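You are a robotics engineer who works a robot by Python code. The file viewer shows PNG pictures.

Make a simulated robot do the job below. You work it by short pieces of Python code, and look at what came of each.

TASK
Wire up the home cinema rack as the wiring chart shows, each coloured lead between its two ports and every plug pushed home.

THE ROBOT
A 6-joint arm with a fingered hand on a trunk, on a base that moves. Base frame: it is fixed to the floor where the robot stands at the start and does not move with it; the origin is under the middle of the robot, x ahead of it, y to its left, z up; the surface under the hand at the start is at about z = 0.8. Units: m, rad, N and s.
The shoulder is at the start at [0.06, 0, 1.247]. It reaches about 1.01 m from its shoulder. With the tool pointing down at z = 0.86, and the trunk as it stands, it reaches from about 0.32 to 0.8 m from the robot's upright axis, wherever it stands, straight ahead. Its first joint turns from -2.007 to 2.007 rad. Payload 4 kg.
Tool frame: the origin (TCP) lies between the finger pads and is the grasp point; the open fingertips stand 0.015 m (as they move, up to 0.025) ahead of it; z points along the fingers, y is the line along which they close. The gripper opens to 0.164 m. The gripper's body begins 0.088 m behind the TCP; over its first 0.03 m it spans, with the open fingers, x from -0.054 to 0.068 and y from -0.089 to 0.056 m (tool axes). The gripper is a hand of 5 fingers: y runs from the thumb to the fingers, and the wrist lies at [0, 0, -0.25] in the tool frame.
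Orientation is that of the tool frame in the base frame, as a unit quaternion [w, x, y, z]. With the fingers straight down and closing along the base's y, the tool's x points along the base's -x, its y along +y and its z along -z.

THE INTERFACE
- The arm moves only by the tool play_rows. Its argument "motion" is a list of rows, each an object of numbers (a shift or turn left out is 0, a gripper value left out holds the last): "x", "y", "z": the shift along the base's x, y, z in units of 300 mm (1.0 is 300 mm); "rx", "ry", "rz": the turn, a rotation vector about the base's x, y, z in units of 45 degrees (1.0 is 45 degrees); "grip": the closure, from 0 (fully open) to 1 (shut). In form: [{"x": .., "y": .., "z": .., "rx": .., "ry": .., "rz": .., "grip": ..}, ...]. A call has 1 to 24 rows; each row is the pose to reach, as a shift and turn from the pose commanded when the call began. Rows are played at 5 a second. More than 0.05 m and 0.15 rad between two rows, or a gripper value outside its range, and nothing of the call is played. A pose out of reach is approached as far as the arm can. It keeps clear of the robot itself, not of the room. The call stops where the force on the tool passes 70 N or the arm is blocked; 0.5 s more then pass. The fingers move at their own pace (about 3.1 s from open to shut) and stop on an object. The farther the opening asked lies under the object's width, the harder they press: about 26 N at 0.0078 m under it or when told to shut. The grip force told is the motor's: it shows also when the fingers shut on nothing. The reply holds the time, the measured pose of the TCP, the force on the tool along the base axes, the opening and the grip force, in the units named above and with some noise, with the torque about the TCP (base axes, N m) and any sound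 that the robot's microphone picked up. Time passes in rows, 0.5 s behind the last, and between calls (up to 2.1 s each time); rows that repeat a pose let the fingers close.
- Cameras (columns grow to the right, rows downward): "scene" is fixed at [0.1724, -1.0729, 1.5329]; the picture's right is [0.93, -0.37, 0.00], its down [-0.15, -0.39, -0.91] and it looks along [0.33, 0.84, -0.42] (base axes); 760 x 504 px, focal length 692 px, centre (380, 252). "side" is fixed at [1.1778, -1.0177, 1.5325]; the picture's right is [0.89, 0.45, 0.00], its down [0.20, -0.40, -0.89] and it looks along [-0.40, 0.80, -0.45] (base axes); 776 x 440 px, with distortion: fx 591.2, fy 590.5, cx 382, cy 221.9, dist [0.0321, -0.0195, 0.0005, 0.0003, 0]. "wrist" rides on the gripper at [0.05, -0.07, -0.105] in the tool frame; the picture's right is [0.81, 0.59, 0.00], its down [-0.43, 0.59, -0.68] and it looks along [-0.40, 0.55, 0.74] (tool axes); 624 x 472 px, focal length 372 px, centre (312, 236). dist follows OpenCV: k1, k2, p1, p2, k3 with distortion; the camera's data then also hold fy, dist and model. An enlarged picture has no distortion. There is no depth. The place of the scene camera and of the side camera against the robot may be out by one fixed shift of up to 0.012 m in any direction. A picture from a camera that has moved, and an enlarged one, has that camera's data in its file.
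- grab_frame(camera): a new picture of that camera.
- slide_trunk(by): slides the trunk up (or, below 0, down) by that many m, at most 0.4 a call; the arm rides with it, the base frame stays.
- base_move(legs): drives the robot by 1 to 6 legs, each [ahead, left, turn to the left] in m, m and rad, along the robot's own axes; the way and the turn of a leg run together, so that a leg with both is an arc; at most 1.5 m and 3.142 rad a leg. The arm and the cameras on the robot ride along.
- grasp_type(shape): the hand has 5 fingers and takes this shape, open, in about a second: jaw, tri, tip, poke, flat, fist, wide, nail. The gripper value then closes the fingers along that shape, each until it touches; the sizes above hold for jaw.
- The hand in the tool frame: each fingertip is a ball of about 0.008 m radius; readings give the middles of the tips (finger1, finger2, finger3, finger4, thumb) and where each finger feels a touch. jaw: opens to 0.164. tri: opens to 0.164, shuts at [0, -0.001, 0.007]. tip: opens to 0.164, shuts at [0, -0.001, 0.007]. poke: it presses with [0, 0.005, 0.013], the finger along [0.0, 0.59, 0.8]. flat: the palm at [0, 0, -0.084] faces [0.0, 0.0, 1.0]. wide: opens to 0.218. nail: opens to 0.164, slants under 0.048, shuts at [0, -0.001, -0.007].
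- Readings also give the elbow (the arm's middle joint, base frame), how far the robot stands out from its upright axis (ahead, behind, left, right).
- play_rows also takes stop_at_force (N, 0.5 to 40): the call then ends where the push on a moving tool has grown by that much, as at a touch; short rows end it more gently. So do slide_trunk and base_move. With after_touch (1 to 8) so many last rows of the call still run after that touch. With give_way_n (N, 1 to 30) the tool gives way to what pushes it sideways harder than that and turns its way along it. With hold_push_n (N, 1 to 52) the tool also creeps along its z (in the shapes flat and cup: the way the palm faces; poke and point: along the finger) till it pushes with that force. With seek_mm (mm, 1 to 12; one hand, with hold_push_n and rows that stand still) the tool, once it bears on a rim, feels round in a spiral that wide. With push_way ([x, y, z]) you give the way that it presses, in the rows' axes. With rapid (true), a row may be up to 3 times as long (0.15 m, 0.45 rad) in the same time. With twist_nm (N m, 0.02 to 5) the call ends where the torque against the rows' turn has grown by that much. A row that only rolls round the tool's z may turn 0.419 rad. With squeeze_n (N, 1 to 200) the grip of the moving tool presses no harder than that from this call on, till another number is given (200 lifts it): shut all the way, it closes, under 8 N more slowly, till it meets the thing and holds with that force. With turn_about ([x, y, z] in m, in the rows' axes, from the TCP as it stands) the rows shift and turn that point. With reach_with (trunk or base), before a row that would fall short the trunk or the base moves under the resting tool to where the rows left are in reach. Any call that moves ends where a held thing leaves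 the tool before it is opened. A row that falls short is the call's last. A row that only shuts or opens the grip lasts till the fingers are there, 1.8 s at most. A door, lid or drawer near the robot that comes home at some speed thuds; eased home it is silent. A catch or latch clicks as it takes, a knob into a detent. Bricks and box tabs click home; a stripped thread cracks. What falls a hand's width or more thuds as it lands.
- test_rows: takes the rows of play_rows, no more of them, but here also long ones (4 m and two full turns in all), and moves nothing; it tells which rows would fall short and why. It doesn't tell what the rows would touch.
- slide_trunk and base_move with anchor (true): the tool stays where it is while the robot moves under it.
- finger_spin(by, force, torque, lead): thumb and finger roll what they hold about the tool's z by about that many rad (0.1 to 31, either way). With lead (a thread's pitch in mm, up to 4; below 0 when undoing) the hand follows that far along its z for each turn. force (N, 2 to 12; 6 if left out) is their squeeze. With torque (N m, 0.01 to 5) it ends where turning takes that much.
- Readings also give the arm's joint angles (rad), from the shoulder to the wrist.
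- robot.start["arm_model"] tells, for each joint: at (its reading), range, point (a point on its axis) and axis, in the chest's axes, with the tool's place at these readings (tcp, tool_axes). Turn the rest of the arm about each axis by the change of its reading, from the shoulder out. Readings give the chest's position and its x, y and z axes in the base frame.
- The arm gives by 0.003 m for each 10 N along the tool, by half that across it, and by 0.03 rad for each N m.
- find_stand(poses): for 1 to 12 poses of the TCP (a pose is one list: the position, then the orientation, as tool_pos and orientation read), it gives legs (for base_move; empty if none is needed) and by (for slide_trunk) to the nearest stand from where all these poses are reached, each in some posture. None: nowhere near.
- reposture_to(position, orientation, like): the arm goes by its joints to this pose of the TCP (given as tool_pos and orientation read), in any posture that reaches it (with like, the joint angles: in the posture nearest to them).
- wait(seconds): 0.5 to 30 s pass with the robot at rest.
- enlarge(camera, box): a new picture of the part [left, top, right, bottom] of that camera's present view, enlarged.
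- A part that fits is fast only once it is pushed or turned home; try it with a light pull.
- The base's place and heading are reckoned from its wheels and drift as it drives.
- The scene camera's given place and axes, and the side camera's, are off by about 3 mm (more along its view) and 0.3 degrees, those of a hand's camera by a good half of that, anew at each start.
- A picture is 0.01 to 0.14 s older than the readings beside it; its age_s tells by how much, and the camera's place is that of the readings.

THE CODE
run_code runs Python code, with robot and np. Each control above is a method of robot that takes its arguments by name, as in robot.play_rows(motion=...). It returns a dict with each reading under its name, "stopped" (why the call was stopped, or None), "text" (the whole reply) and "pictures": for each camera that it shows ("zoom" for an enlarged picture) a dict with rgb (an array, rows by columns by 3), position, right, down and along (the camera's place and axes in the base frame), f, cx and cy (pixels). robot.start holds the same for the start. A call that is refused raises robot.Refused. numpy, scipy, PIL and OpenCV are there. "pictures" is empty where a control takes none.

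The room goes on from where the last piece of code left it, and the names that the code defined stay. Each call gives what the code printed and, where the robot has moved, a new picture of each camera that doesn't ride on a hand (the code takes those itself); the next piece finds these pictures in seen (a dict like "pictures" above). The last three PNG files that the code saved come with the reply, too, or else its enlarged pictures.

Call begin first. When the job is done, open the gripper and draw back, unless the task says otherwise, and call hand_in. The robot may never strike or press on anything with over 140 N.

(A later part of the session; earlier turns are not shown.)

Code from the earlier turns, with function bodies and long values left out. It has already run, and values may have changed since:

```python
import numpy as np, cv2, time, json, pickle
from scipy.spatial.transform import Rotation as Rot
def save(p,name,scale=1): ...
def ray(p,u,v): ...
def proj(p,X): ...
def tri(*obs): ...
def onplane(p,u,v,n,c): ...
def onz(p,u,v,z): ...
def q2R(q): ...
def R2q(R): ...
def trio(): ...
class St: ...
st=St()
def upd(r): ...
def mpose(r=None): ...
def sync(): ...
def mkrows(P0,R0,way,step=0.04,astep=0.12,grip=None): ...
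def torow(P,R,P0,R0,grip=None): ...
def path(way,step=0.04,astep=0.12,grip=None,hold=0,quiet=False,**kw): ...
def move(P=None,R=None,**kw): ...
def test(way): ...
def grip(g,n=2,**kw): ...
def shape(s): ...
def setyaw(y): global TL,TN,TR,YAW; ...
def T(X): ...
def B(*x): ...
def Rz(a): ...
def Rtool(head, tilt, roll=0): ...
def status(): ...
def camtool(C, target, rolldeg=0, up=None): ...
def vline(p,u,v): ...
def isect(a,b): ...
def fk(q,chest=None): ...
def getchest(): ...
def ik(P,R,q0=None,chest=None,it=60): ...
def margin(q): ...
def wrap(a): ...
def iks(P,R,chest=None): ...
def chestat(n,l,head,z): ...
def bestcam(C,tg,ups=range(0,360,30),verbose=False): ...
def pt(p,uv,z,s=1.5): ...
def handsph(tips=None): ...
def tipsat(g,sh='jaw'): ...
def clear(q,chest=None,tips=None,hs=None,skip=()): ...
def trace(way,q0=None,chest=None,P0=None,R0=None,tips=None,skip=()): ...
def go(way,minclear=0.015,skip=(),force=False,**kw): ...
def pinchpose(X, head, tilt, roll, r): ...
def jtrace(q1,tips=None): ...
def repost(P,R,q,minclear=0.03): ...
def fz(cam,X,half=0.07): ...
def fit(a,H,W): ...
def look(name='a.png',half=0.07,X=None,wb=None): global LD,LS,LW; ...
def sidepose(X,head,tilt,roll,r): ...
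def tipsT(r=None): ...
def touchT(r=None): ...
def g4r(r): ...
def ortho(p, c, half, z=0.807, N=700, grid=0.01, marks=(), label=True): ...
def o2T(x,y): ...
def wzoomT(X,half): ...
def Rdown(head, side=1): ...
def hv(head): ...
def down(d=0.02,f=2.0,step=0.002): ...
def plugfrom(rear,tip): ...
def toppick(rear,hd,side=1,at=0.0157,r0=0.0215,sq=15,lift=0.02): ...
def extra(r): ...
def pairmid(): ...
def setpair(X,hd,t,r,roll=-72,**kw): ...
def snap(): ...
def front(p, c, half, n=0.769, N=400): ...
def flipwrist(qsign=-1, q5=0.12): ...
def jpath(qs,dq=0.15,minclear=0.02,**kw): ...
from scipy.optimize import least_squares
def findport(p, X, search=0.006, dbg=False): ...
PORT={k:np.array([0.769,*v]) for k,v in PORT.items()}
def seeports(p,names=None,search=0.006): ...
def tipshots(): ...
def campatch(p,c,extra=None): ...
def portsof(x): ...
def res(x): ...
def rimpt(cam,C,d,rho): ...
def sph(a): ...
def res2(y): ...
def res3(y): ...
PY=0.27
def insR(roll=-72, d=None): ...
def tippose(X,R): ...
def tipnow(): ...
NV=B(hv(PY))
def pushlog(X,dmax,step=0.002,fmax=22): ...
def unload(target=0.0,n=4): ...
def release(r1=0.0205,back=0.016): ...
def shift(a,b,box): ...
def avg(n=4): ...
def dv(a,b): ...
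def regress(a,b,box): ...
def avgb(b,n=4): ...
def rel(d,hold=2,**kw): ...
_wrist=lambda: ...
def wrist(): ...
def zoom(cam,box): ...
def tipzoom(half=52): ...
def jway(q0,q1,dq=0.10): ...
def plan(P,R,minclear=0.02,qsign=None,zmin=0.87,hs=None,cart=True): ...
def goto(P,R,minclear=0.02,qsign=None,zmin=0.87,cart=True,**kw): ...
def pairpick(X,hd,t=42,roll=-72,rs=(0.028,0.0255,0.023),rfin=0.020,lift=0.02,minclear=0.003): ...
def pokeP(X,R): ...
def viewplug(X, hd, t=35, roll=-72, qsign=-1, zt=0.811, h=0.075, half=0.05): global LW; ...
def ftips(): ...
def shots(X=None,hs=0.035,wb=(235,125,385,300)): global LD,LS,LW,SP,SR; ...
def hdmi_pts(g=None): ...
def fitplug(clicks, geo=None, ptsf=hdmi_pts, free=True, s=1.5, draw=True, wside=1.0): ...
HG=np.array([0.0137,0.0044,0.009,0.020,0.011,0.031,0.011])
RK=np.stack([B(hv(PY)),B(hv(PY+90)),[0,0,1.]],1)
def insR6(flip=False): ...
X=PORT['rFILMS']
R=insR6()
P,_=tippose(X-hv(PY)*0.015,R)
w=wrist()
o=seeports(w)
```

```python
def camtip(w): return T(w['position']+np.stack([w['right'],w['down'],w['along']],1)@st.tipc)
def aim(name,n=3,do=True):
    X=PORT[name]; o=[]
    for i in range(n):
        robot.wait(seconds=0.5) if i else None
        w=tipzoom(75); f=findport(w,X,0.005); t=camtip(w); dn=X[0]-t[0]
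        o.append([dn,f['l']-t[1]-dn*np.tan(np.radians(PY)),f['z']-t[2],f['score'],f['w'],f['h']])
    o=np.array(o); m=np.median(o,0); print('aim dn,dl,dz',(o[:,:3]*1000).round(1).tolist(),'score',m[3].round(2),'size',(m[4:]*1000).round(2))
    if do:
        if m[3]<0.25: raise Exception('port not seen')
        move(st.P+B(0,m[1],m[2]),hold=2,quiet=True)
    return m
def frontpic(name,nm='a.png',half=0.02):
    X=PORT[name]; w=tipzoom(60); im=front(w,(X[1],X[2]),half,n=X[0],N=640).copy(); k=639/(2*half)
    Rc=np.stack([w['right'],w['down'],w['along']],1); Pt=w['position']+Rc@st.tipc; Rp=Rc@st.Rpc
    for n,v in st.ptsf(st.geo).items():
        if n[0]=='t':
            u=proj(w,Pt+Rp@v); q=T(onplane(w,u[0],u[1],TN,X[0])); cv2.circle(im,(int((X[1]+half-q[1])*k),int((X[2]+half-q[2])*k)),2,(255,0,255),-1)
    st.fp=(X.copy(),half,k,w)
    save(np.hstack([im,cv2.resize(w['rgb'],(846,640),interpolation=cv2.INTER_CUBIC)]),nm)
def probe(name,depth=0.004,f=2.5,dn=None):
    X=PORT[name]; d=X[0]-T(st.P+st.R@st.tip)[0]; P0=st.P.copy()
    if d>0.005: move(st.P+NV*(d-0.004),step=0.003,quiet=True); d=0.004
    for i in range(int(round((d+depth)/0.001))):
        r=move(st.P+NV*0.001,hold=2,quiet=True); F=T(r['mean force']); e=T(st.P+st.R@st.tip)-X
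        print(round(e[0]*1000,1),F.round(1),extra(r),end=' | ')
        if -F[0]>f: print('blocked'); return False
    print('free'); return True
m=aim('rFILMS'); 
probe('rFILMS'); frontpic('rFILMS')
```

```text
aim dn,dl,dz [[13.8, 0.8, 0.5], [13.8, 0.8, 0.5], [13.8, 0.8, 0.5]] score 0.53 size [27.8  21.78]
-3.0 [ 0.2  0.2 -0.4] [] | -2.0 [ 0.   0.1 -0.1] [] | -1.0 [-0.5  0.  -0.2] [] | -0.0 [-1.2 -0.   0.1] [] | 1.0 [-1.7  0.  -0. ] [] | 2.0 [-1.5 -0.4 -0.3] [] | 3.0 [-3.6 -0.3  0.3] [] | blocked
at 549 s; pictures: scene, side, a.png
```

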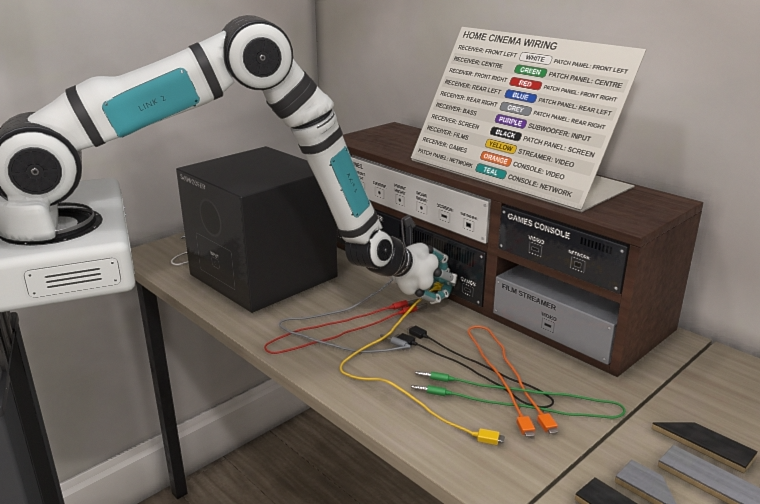

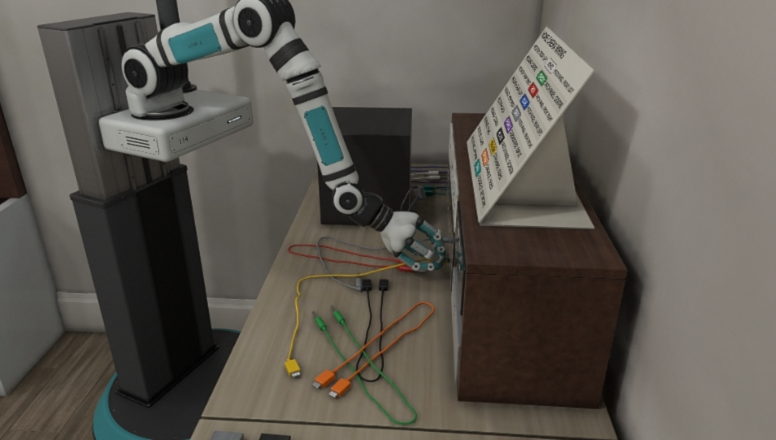

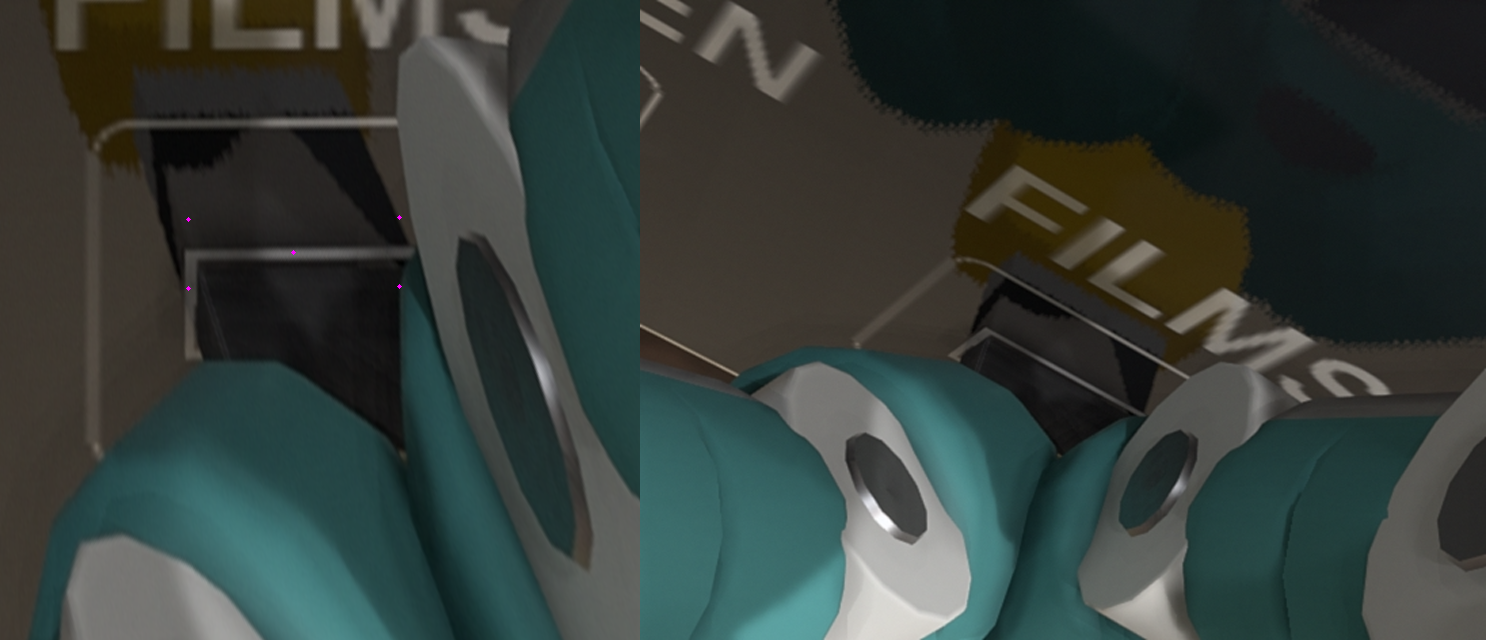

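```python
def push(name,dmax,fmax=18,step=0.001,after=2):
    X=PORT[name]; heard=None
    for i in range(60):
        r=move(st.P+NV*step,hold=2,quiet=True); F=T(r['mean force']); e=tipnow()-X; ex=extra(r)
        print(round((T(st.P+st.R@st.tip)-X)[0]*1000,1),round(e[0]*1000,1),F.round(1),ex if ex else '')
        if any('snap' in s or 'click' in s for s in ex) and heard is None: heard=i
        if heard is not None and i>=heard+after: break
        if -F[0]>fmax or e[0]>dmax or r['stopped']: break
    return heard is not None
push('rFILMS',0.013,fmax=16); look('a.png',0.04,wb=[200,110,430,284])
```

```text
4.0 1.5 [-5.  -1.   0.5] 
5.0 1.7 [-6.1 -1.1  1. ] 
6.0 3.6 [-6.8 -0.9  0.2] 
7.0 4.9 [-8.5 -0.6  1.3] 
8.0 5.1 [-9.7 -0.5  1.8] 
9.0 5.4 [-10.3  -0.8   2.4] 
10.0 5.9 [-12.3  -0.1   1.5] 
11.0 8.0 [-9.8 -1.2  2.2] 
12.0 8.0 [-9.  -1.   0.3] 
13.0 8.8 [-9.6 -1.5  1.8] ['heard: snap']
14.0 8.9 [-10.7  -1.5   2.7] 
15.0 9.1 [-11.6  -1.2   2. ]
at 558 s; pictures: scene, side, a.png
```

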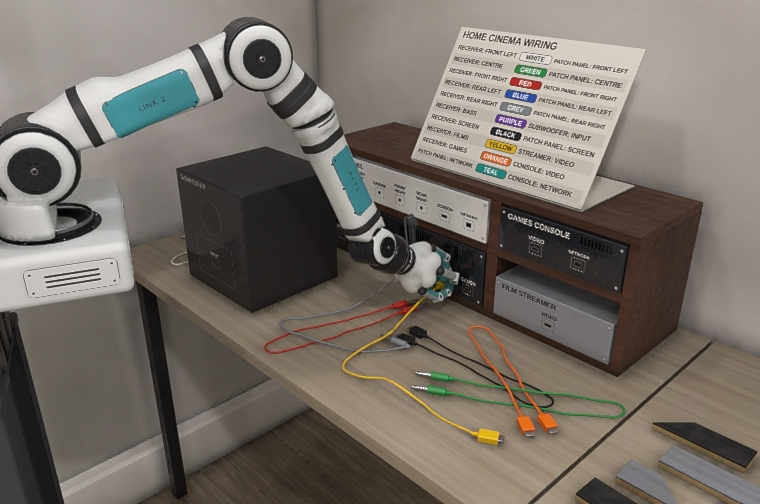

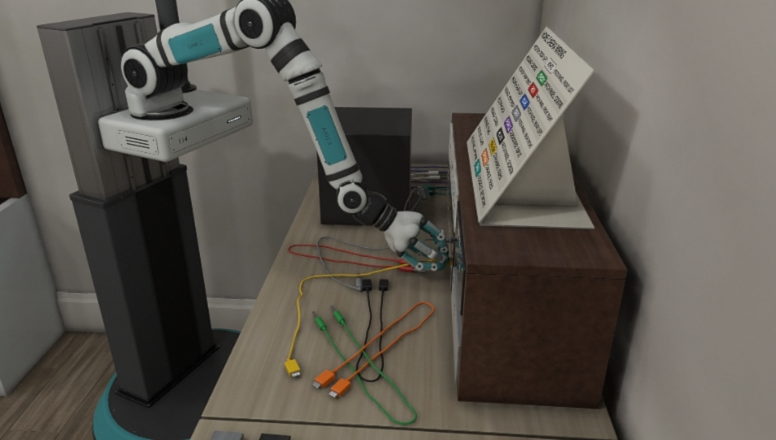

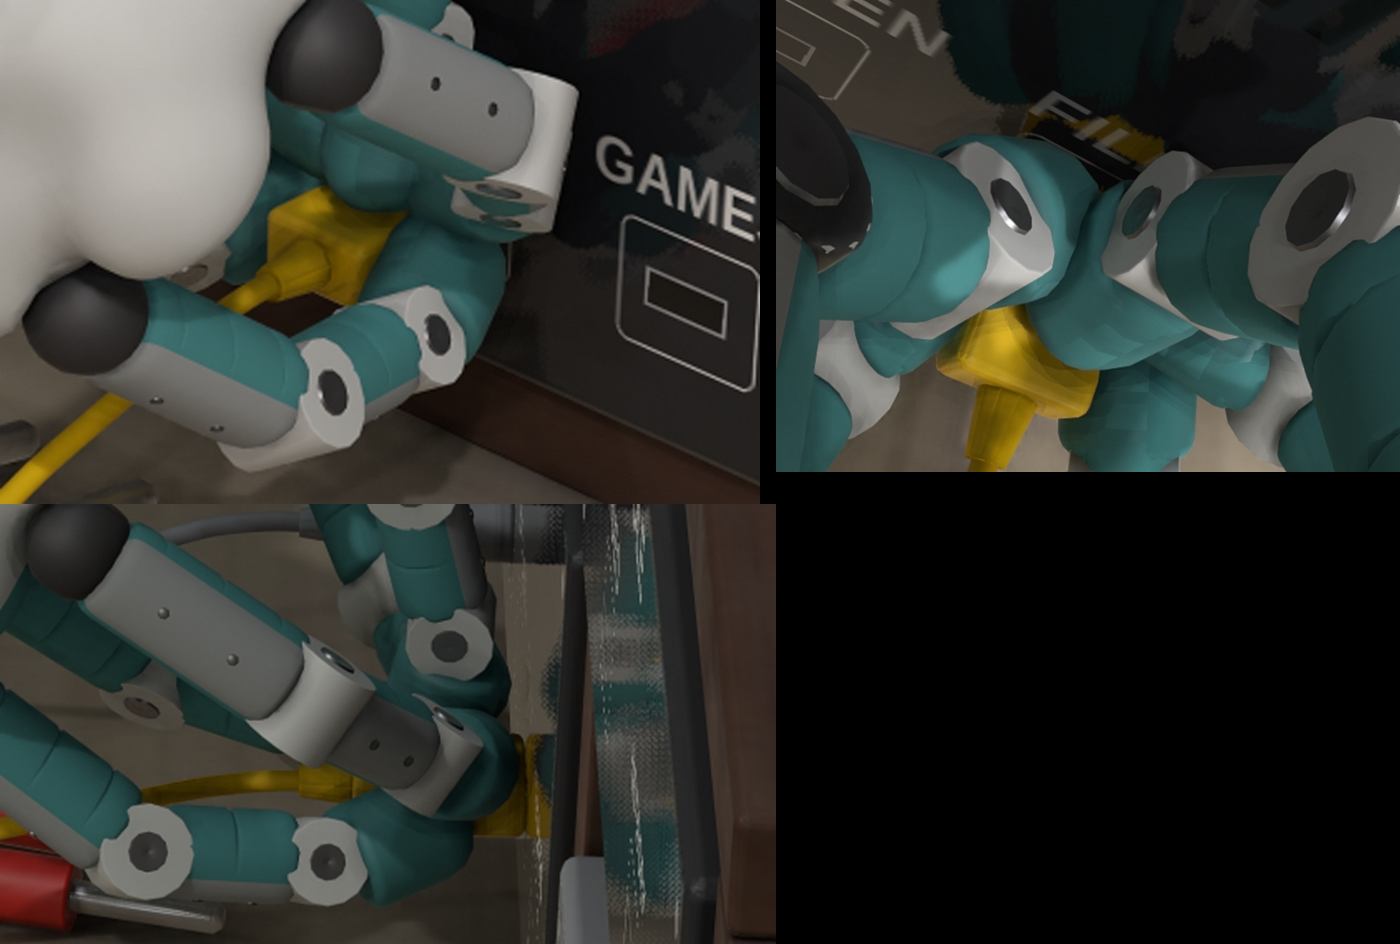

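```python
print(unload(),tipnow()-PORT['rFILMS']); print(unload(3.0),tipnow()-PORT['rFILMS']); print(unload(),tipnow()-PORT['rFILMS'])
def pivot(deg,C=None,axis=None,step=0.04):
    if C is None:
        f=np.array(st.r['fingertips']); C=st.P+st.R@((f[2]+f[3])/2)
    axis=-RK[:,1] if axis is None else axis
    n=max(1,int(np.ceil(abs(np.radians(deg))/step))); w=[]
    for i in range(1,n+1):
        Q=Rot.from_rotvec(axis*np.radians(deg)*i/n).as_matrix(); w.append((C+Q@(st.P-C),Q@st.R))
    return w
def tilt(R=None): return np.degrees(np.arccos(-(st.R if R is None else R)[2,2]))
print(tilt())
for k in range(2):
    w=pivot(6.5); print(tilt(w[-1][1]),trace(w)); r=path(w,hold=2); print(T(r['mean force']),r['moment'] if 'moment' in r else '',touchT()); print(unload())
look('a.png',0.05,wb=[200,110,430,284])
```

```text
[ 0.0668 -0.5555  0.32  ] [ 0.0084 -0.0001  0.0027]
[ 3.0438 -0.4748  0.28  ] [ 0.0078 -0.      0.0023]
[ 0.0145 -0.6314 -1.93  ] [ 0.0077 -0.0002  0.0026]
55.49820253520335
61.997108204121425 {'q': array([-0.  ,  1.14,  0.  ,  1.67, -0.47, -0.78,  2.1 ]), 'margin': 0.64, 'maxstep': 0.05, 'err': 0.0, 'clear': {'table': (0.029, 'knuckle'), 'rack': (0.007, 'tip')}}
[2.7235 1.4019 0.11  ] [0.06, -0.02, 0.07] {2: [0.7502, -0.2219, 0.857], 3: [0.7466, -0.2252, 0.8509], 4: [0.7482, -0.2024, 0.8501]}
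[0.3629 1.2986 0.25  ]
68.49613889474251 {'q': array([ 0.01,  1.19,  0.  ,  1.66, -0.44, -0.93,  2.07]), 'margin': 0.48, 'maxstep': 0.05, 'err': 0.0, 'clear': {'table': (0.023, 'knuckle'), 'rack': (0.007, 'tip')}}
[-1.4421  0.7552 -0.96  ] [-0.04, 0.04, -0.02] {3: [0.7461, -0.2246, 0.8497], 4: [0.7472, -0.2027, 0.8495]}
[ 0.1372 -0.5947 -0.6   ]
at 577 s; pictures: scene, side, a.png
```

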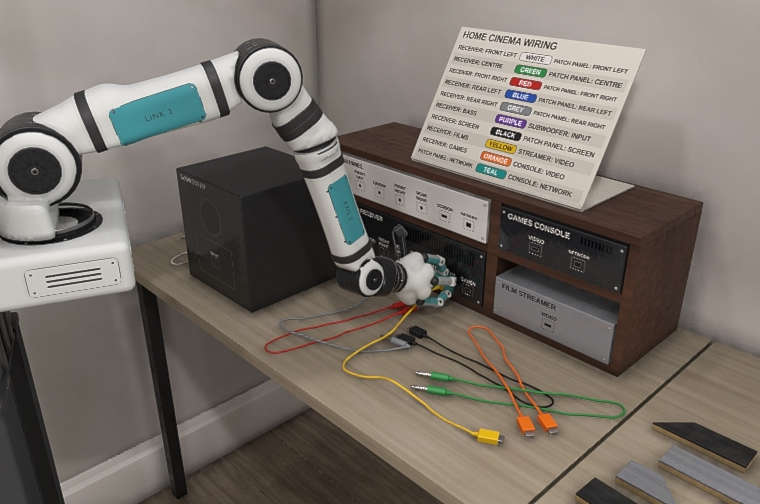

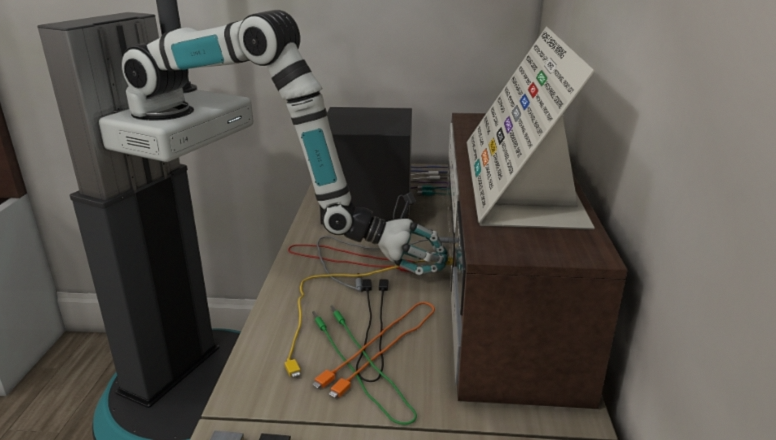

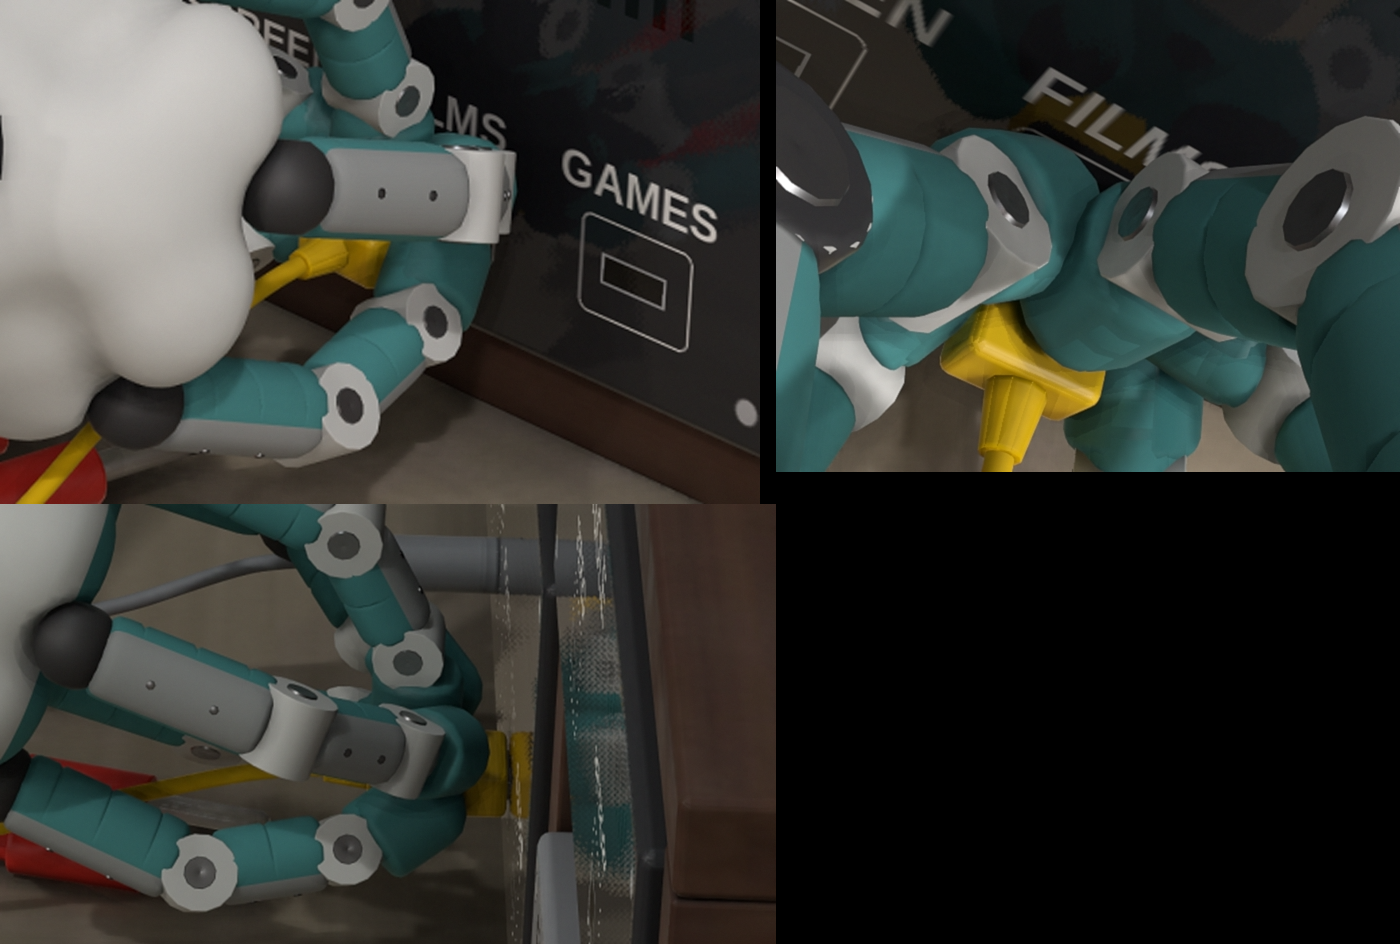

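```python
print(unload(-10.0,n=3)); g1=fz('side',B(PORT['rFILMS']),0.02)['rgb']; print(unload(-2.0))
for r_ in (0.0195,0.021,0.023):
    r=upd(robot.play_rows(motion=[{'grip':g4r(r_)}]*3,squeeze_n=200)); print(r_,r['opening'],r['grip_force'],T(r['force']).round(1),touchT(),extra(r))
g2=fz('side',B(PORT['rFILMS']),0.02)['rgb']; save(np.vstack([g1,g2]),'b.png')
look('a.png',0.05,wb=[200,110,430,284])
```

```text
[-9.2303  0.1917  0.42  ]
[-1.8375  0.2571 -0.04  ]
0.0195 0.0226 0.1 [-2.8  1.4  4.4] {1: [0.7659, -0.2121, 0.8689], 3: [0.7473, -0.2251, 0.8413], 4: [0.7491, -0.2031, 0.8427], 5: [0.7665, -0.1984, 0.8643]} []
0.021 0.0279 0.1 [-3.   0.8  4.5] {1: [0.7667, -0.213, 0.8713], 3: [0.7472, -0.2254, 0.8394], 4: [0.7481, -0.2039, 0.8417], 5: [0.7662, -0.1968, 0.8663]} []
0.023 0.0314 0.0 [-1.1  0.2 -0.6] {3: [0.7461, -0.2254, 0.8434], 4: [0.7486, -0.2046, 0.8441]} []
at 587 s; pictures: scene, side, b.png, a.png
```

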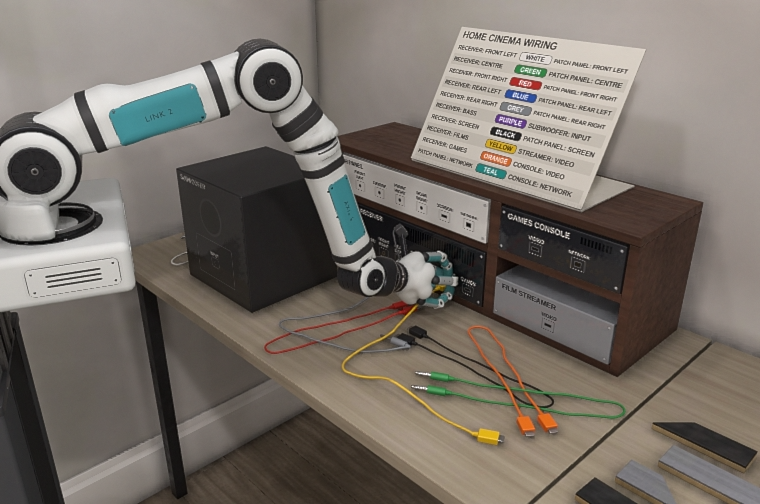

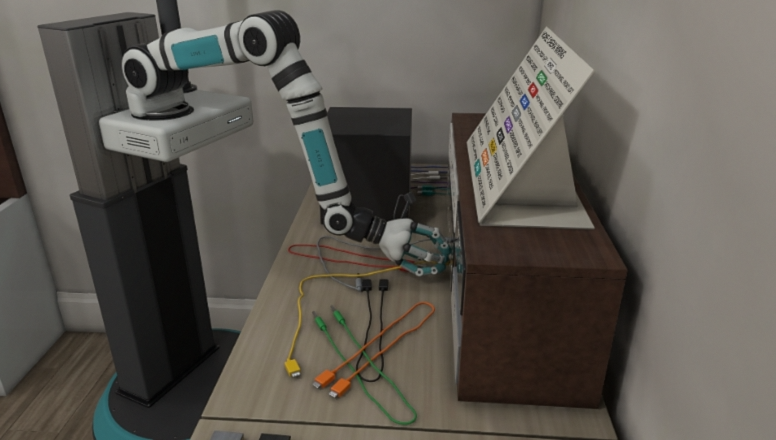

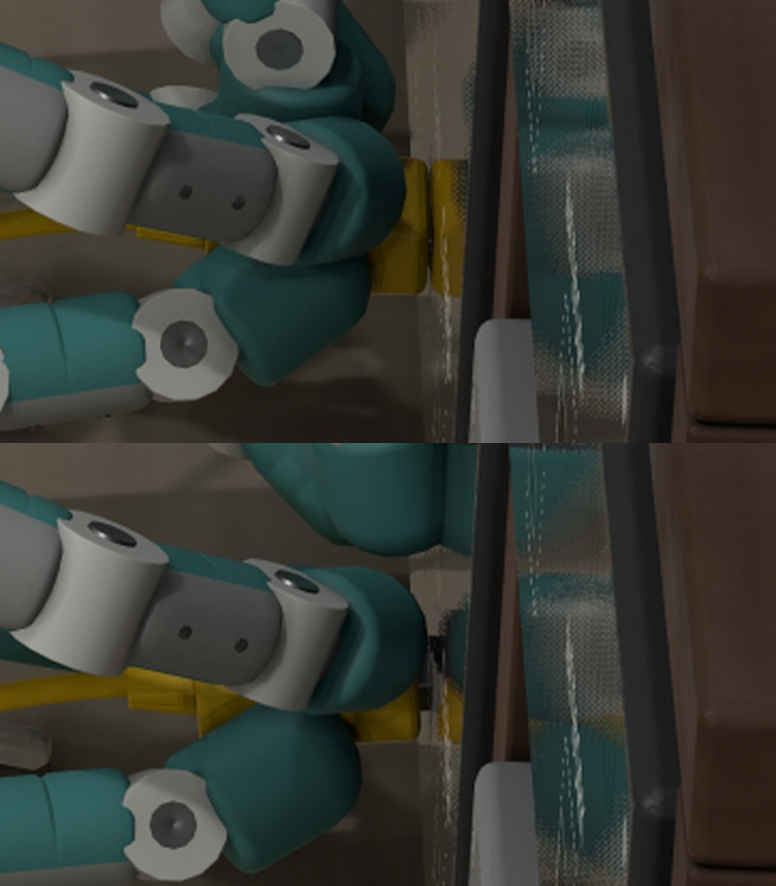

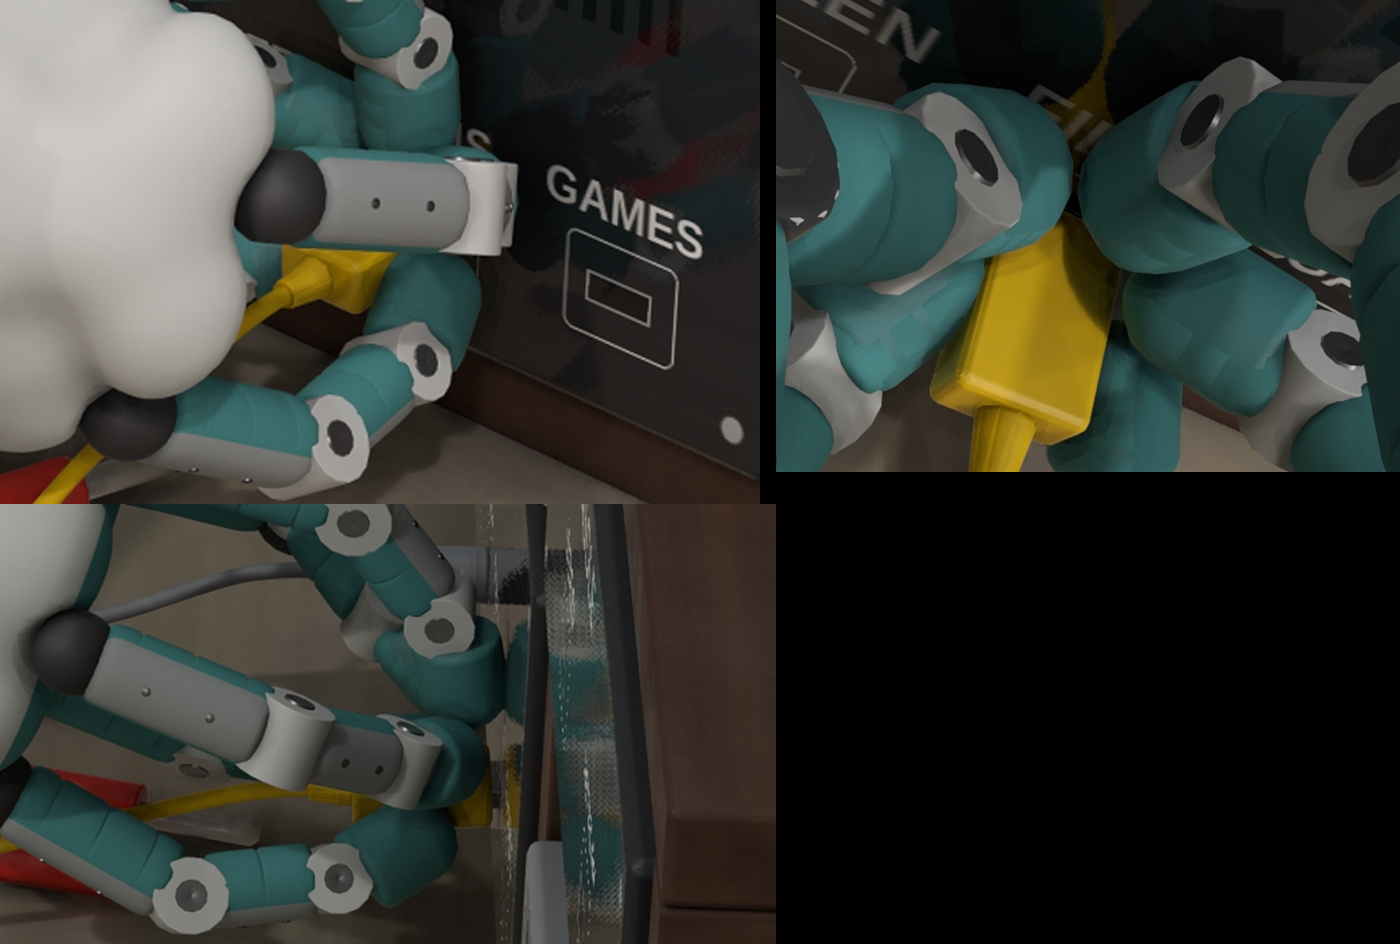

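```python
X=PORT['rFILMS']
def ringc(): return T(st.P+st.R@np.array([0,0,0.0065]))
print('ring',ringc()-X)
dz=(ringc()-X)[2]
for i in range(3):
    r=move(st.P+[0,0,-(dz+0.001)/3],step=0.002,hold=2,quiet=True); print(T(r['mean force']).round(1),touchT())
print('ring',ringc()-X)
look('a.png',0.05,wb=[200,110,430,284])
```

```text
ring [-0.0139 -0.0022  0.0092]
[-4.7 -0.2  6.9] {1: [0.7654, -0.2113, 0.8704], 3: [0.7465, -0.2243, 0.8368], 4: [0.7467, -0.2024, 0.8387]}
[-6.6  0.2 10.8] {1: [0.7671, -0.2131, 0.8686], 3: [0.7444, -0.2253, 0.8357], 4: [0.7461, -0.204, 0.8375]}
[-9.6  0.9 14.7] {1: [0.7664, -0.2126, 0.868], 3: [0.7457, -0.2252, 0.8338], 4: [0.7466, -0.2039, 0.8353]}
ring [-0.0139 -0.0022 -0.001 ]
at 591 s; pictures: scene, side, a.png
```

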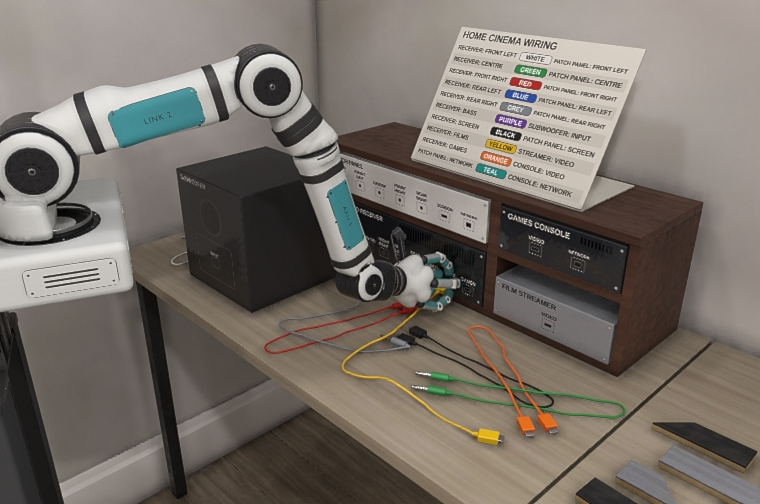

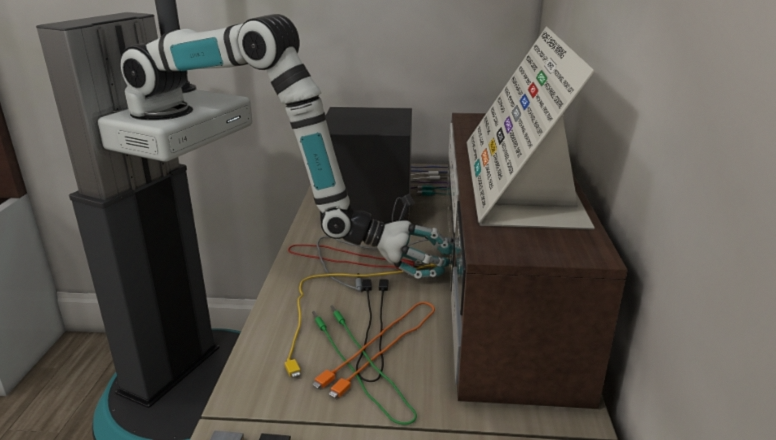

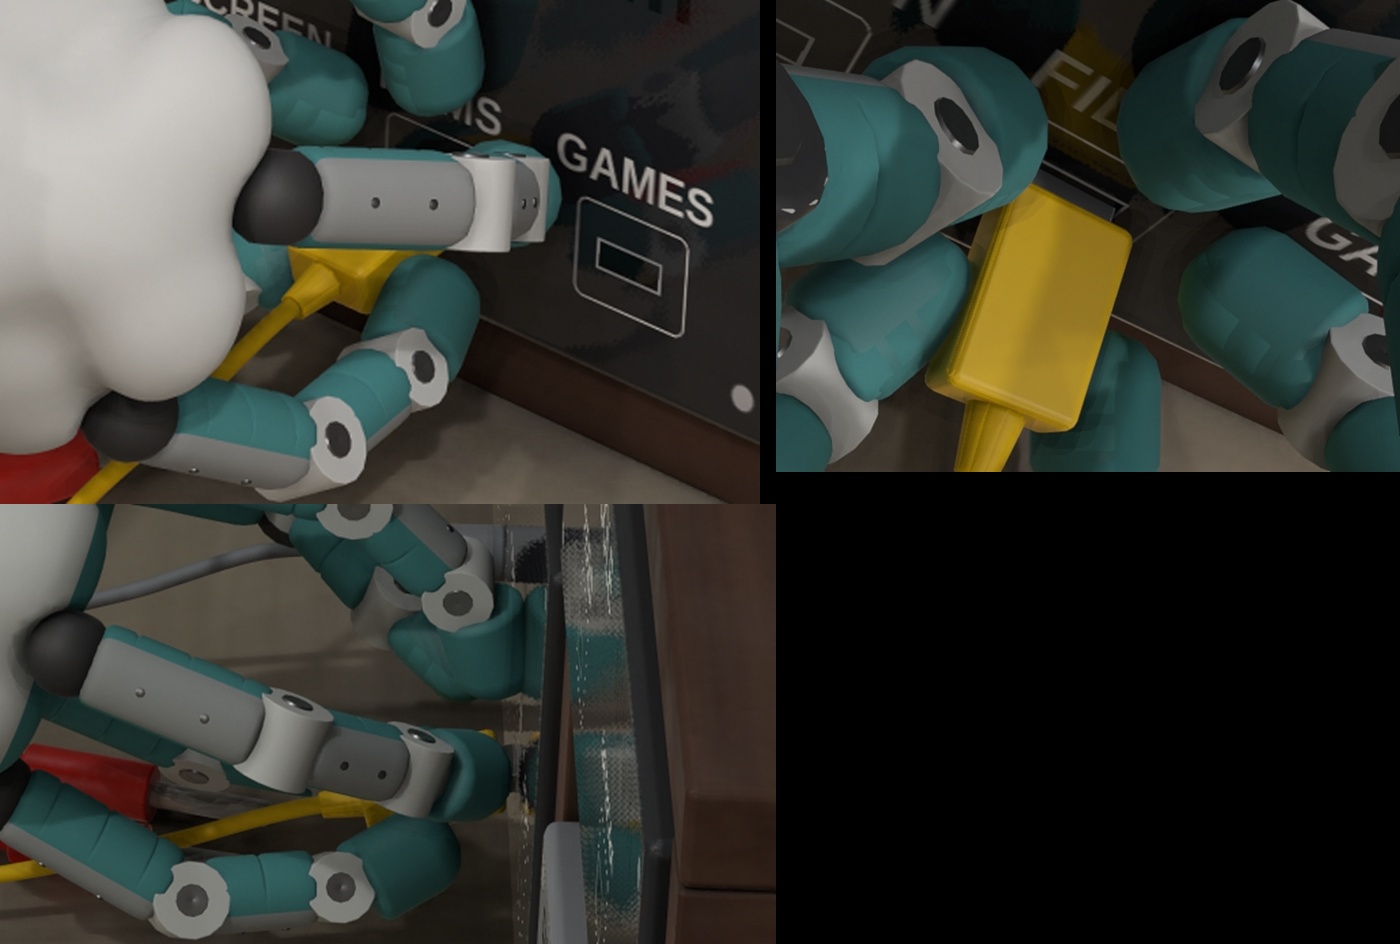

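```python
for i in range(3):
    r=move(st.P+[0,0,0.0033],step=0.002,hold=2,quiet=True); print(T(r['mean force']).round(1),touchT())
for k in range(2):
    w=pivot(6); print(tilt(w[-1][1]),trace(w)); r=path(w,hold=2); print(T(r['mean force']),touchT()); print(unload(-1.0))
print(tipsT()-X,st.r['opening'])
look('a.png',0.05,wb=[200,110,430,284])
```

```text
[-9.9  1.4 10.6] {1: [0.766, -0.2108, 0.8707], 3: [0.7443, -0.2233, 0.8349], 4: [0.745, -0.2029, 0.836]}
[-10.2   1.3   2.7] {1: [0.7656, -0.211, 0.8681], 3: [0.7428, -0.2244, 0.8295], 4: [0.7422, -0.2044, 0.8301]}
[-10.9   1.3  -1.3] {1: [0.7656, -0.2133, 0.8711], 3: [0.7412, -0.2257, 0.8323], 4: [0.742, -0.2045, 0.8343]}
74.4953188113723 {'q': array([ 0.01,  1.25,  0.  ,  1.63, -0.43, -1.06,  2.05]), 'margin': 0.35, 'maxstep': 0.05, 'err': 0.0, 'clear': {'table': (0.011, 'knuckle'), 'rack': (-0.005, 'tip')}}
[-7.6961 -0.2556 -2.74  ] {1: [0.7669, -0.2119, 0.8771], 3: [0.7425, -0.2233, 0.8335], 4: [0.7444, -0.2023, 0.835]}
[-0.0583  0.3363 -1.92  ]
80.49454519279462 {'q': array([ 0.02,  1.33,  0.  ,  1.6 , -0.42, -1.21,  2.03]), 'margin': 0.2, 'maxstep': 0.05, 'err': 0.0, 'clear': {'table': (0.002, 'knuckle'), 'rack': (0.003, 'tip')}}
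[-0.2082 -0.5954 -1.6   ] {3: [0.7425, -0.223, 0.833], 4: [0.7436, -0.2026, 0.8357]}
[-0.5297  0.3974 -0.68  ]
[[-0.0147 -0.003   0.0253]
 [-0.019  -0.0245  0.0073]
 [-0.0229 -0.0155 -0.017 ]
 [-0.0228  0.0148 -0.0125]
 [-0.0189  0.0188  0.0102]] 0.0296
at 607 s; pictures: scene, side, a.png
```

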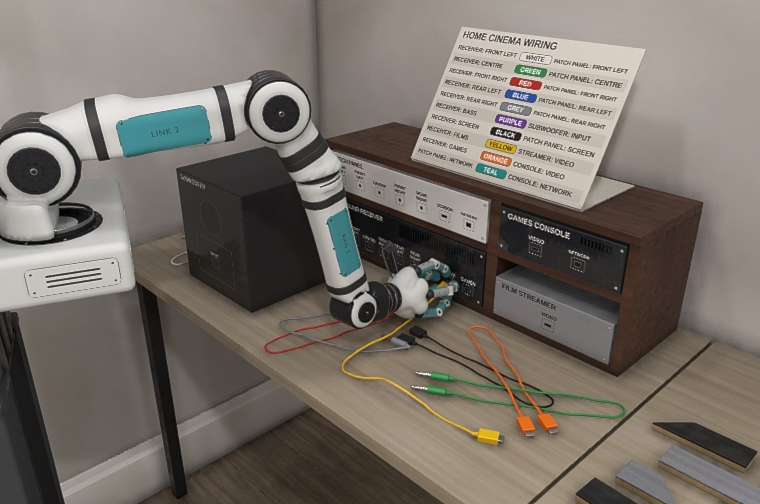

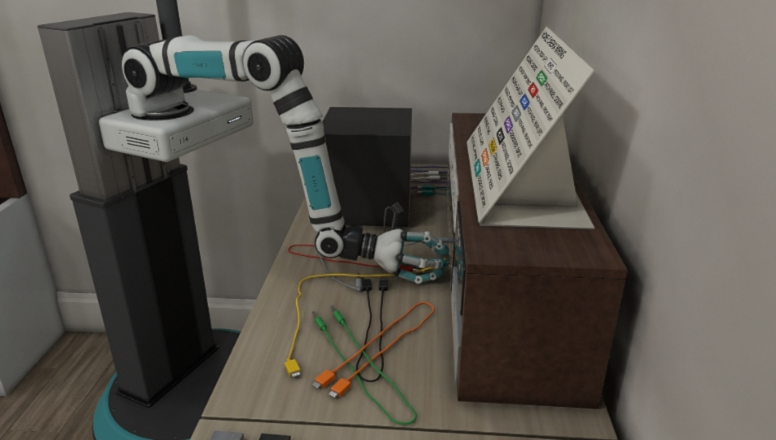

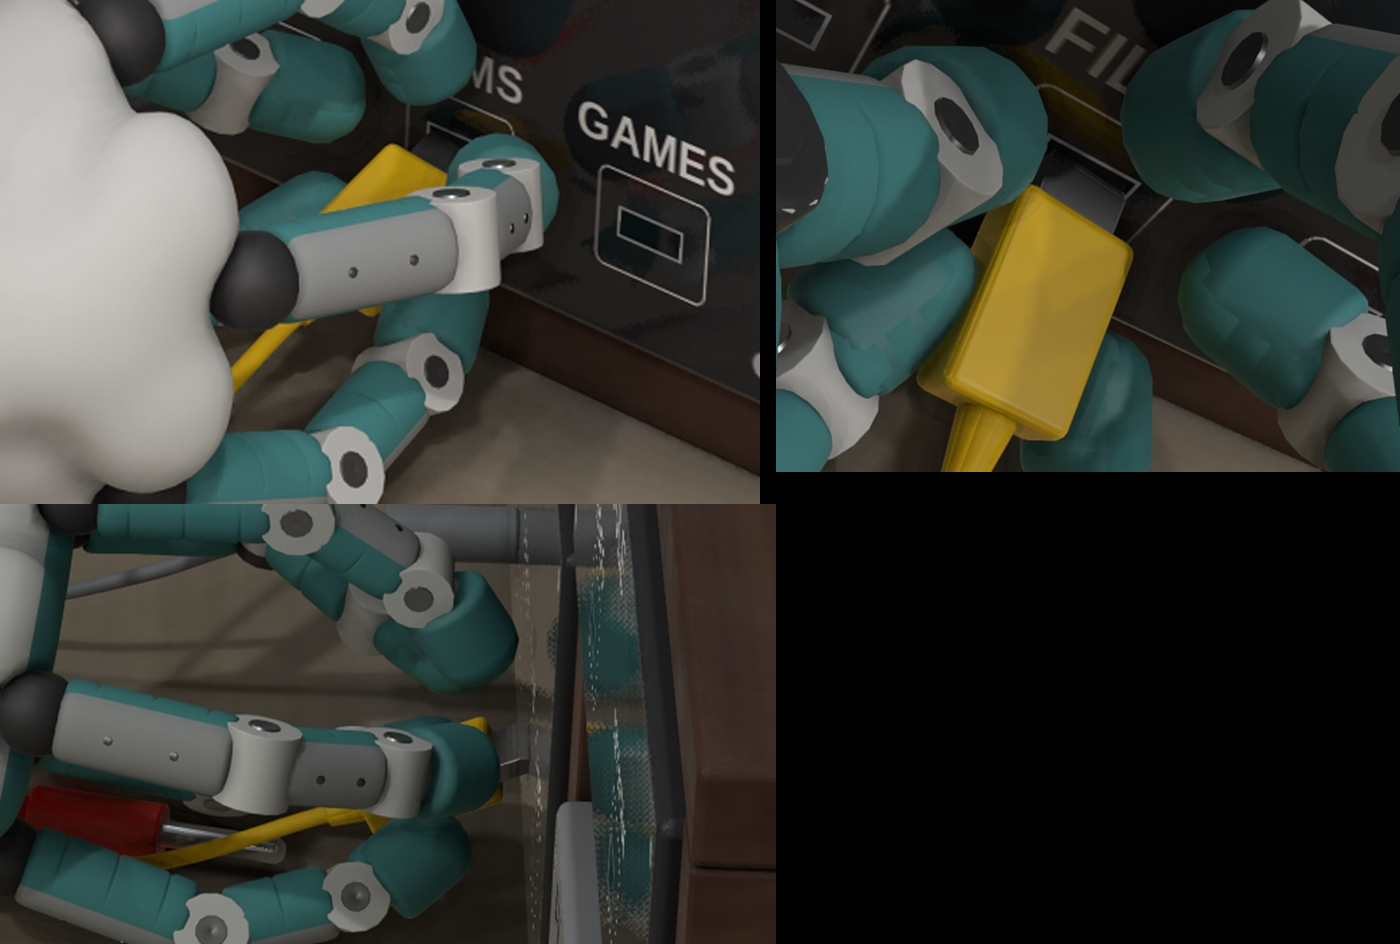

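```python
for i in range(4):
    r=move(st.P+[0,0,0.0026]+NV*0.0002,step=0.002,hold=2,quiet=True); print(T(r['mean force']).round(1),touchT())
for i in range(6):
    r=move(st.P+NV*0.001,step=0.002,hold=2,quiet=True); F=T(r['mean force']); print(F.round(1),touchT(),extra(r))
    if -F[0]>5: break
print(tipsT()-X,st.r['opening'])
look('a.png',0.05,wb=[200,110,430,284])
```

```text
[-2.3 -0.2 -2.2] {3: [0.7428, -0.2224, 0.8291], 4: [0.7437, -0.2015, 0.8325]}
[-4.4 -0.2 -3.7] {3: [0.7434, -0.2217, 0.831], 4: [0.7441, -0.2015, 0.8339]}
[-4.6 -0.8 -3.8] {3: [0.7425, -0.2221, 0.8326], 4: [0.7429, -0.2018, 0.8348]}
[-5.6 -0.7 -5.4] {3: [0.7425, -0.2211, 0.835], 4: [0.7436, -0.2004, 0.8381]}
[-7.3 -0.7 -6. ] {3: [0.7429, -0.222, 0.8341], 4: [0.7428, -0.2001, 0.839]} []
[[-0.0164 -0.0018  0.033 ]
 [-0.021  -0.0233  0.0149]
 [-0.0261 -0.0133 -0.0102]
 [-0.0254  0.0155 -0.0046]
 [-0.0208  0.02    0.0179]] 0.0297
at 613 s; pictures: scene, side, a.png
```

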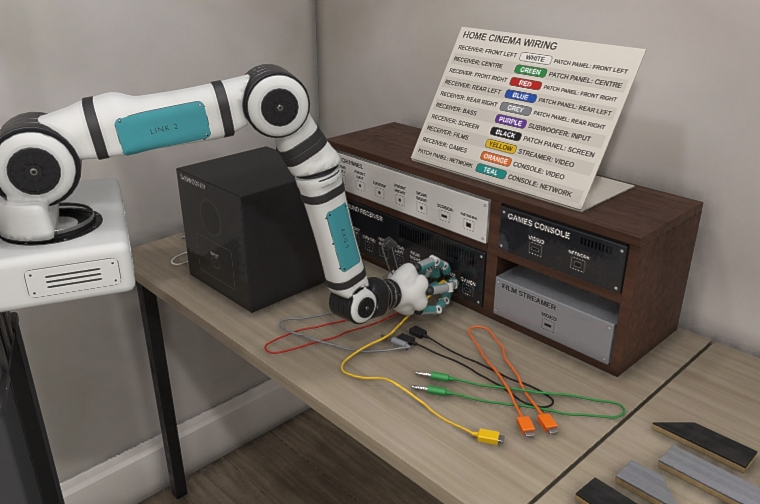

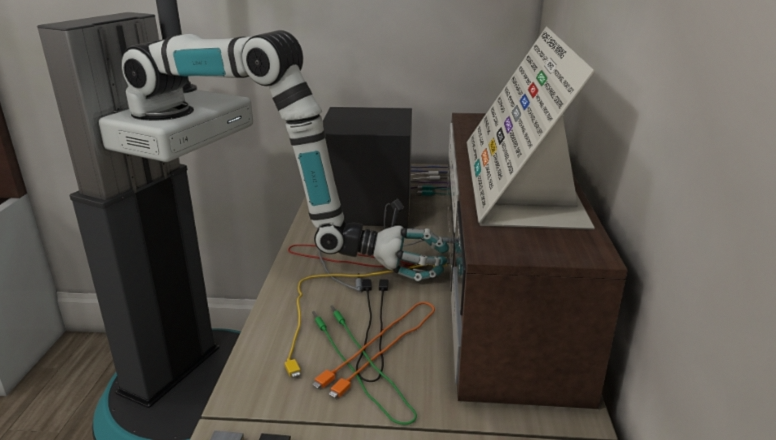

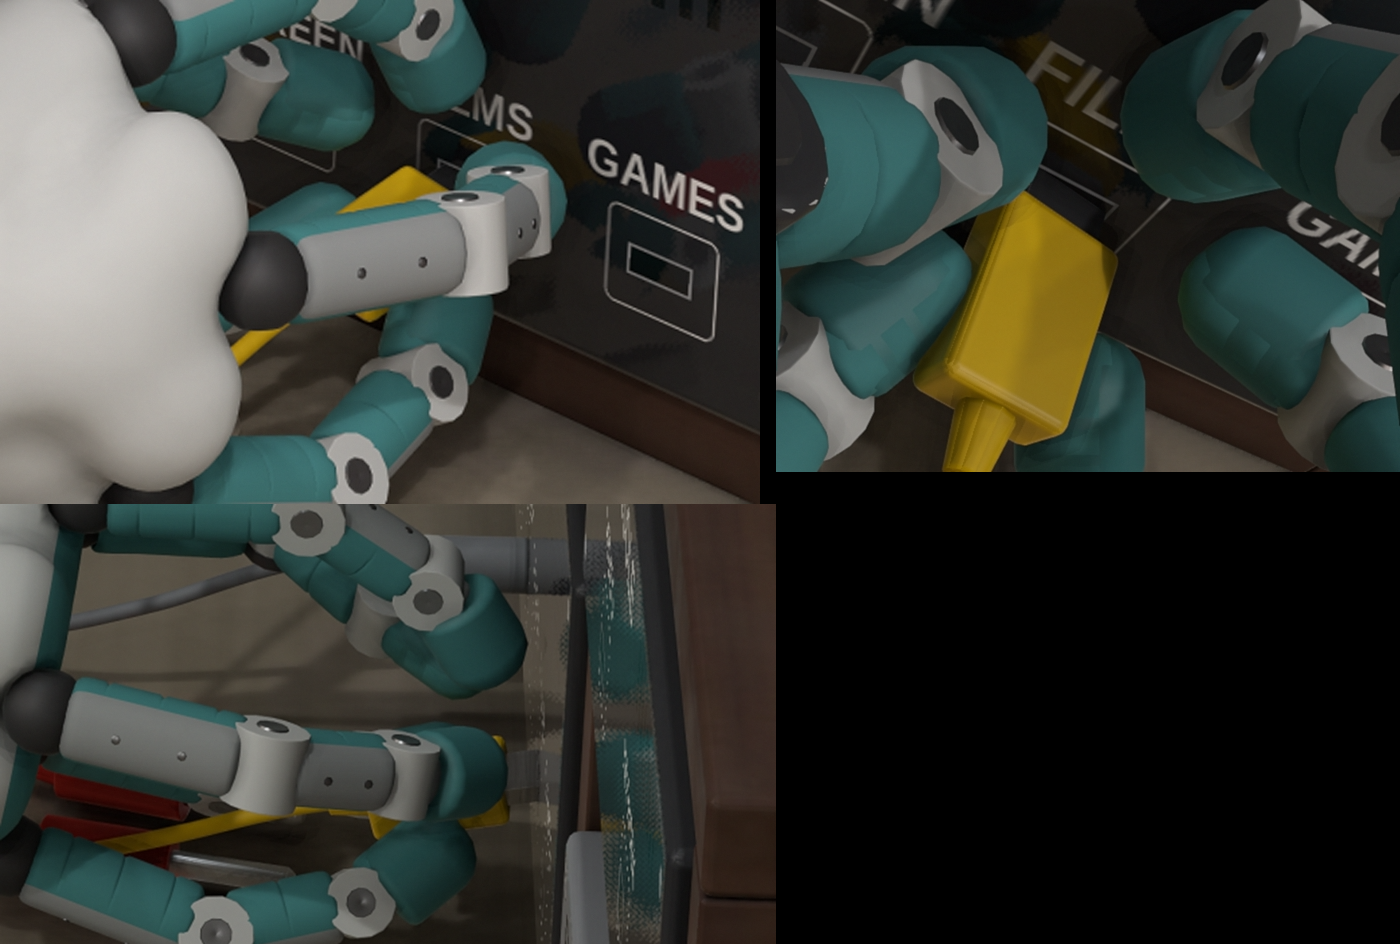

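```python
move(st.P-NV*0.0025,hold=2,quiet=True)
C=B(X); Q=Rot.from_rotvec(-RK[:,0]*np.radians(3)).as_matrix()
f=np.array(st.r['fingertips']); C=st.P+st.R@((f[2]+f[3])/2)
r=move(C+Q@(st.P-C),Q@st.R,hold=2,quiet=True); print(T(r['mean force']).round(1))
r=grip(g4r(0.0255),3); print(T(r['force']).round(1),touchT())
for i in range(5):
    r=move(st.P+[0,0,0.0015],step=0.002,hold=2,quiet=True); t=tipsT()-X; print(T(r['mean force']).round(1),(t[2:4]*1000).round(1).tolist(),list(touchT()))
    if t[2:4,2].mean()>-0.002: break
look('a.png',0.05,wb=[200,110,430,284])
```

```text
[-4. -1. -5.]
[-0.2  0.2 -0.6] {}
[ 0.5 -0.1  0.1] [[-26.9, -15.0, -6.2], [-24.4, 15.2, -5.8]] []
[ 0.  -0.2  0.2] [[-24.3, -16.1, -5.0], [-22.7, 14.9, -4.1]] []
[-0.2 -0.2 -0.3] [[-24.1, -16.0, -4.0], [-22.5, 15.1, -3.1]] []
[ 0.5 -0.  -0.5] [[-26.1, -15.5, -3.0], [-24.5, 15.6, -2.1]] []
[ 0.2 -0.  -0.4] [[-24.9, -16.0, -0.7], [-23.3, 15.1, 0.2]] []
at 620 s; pictures: scene, side, a.png
```

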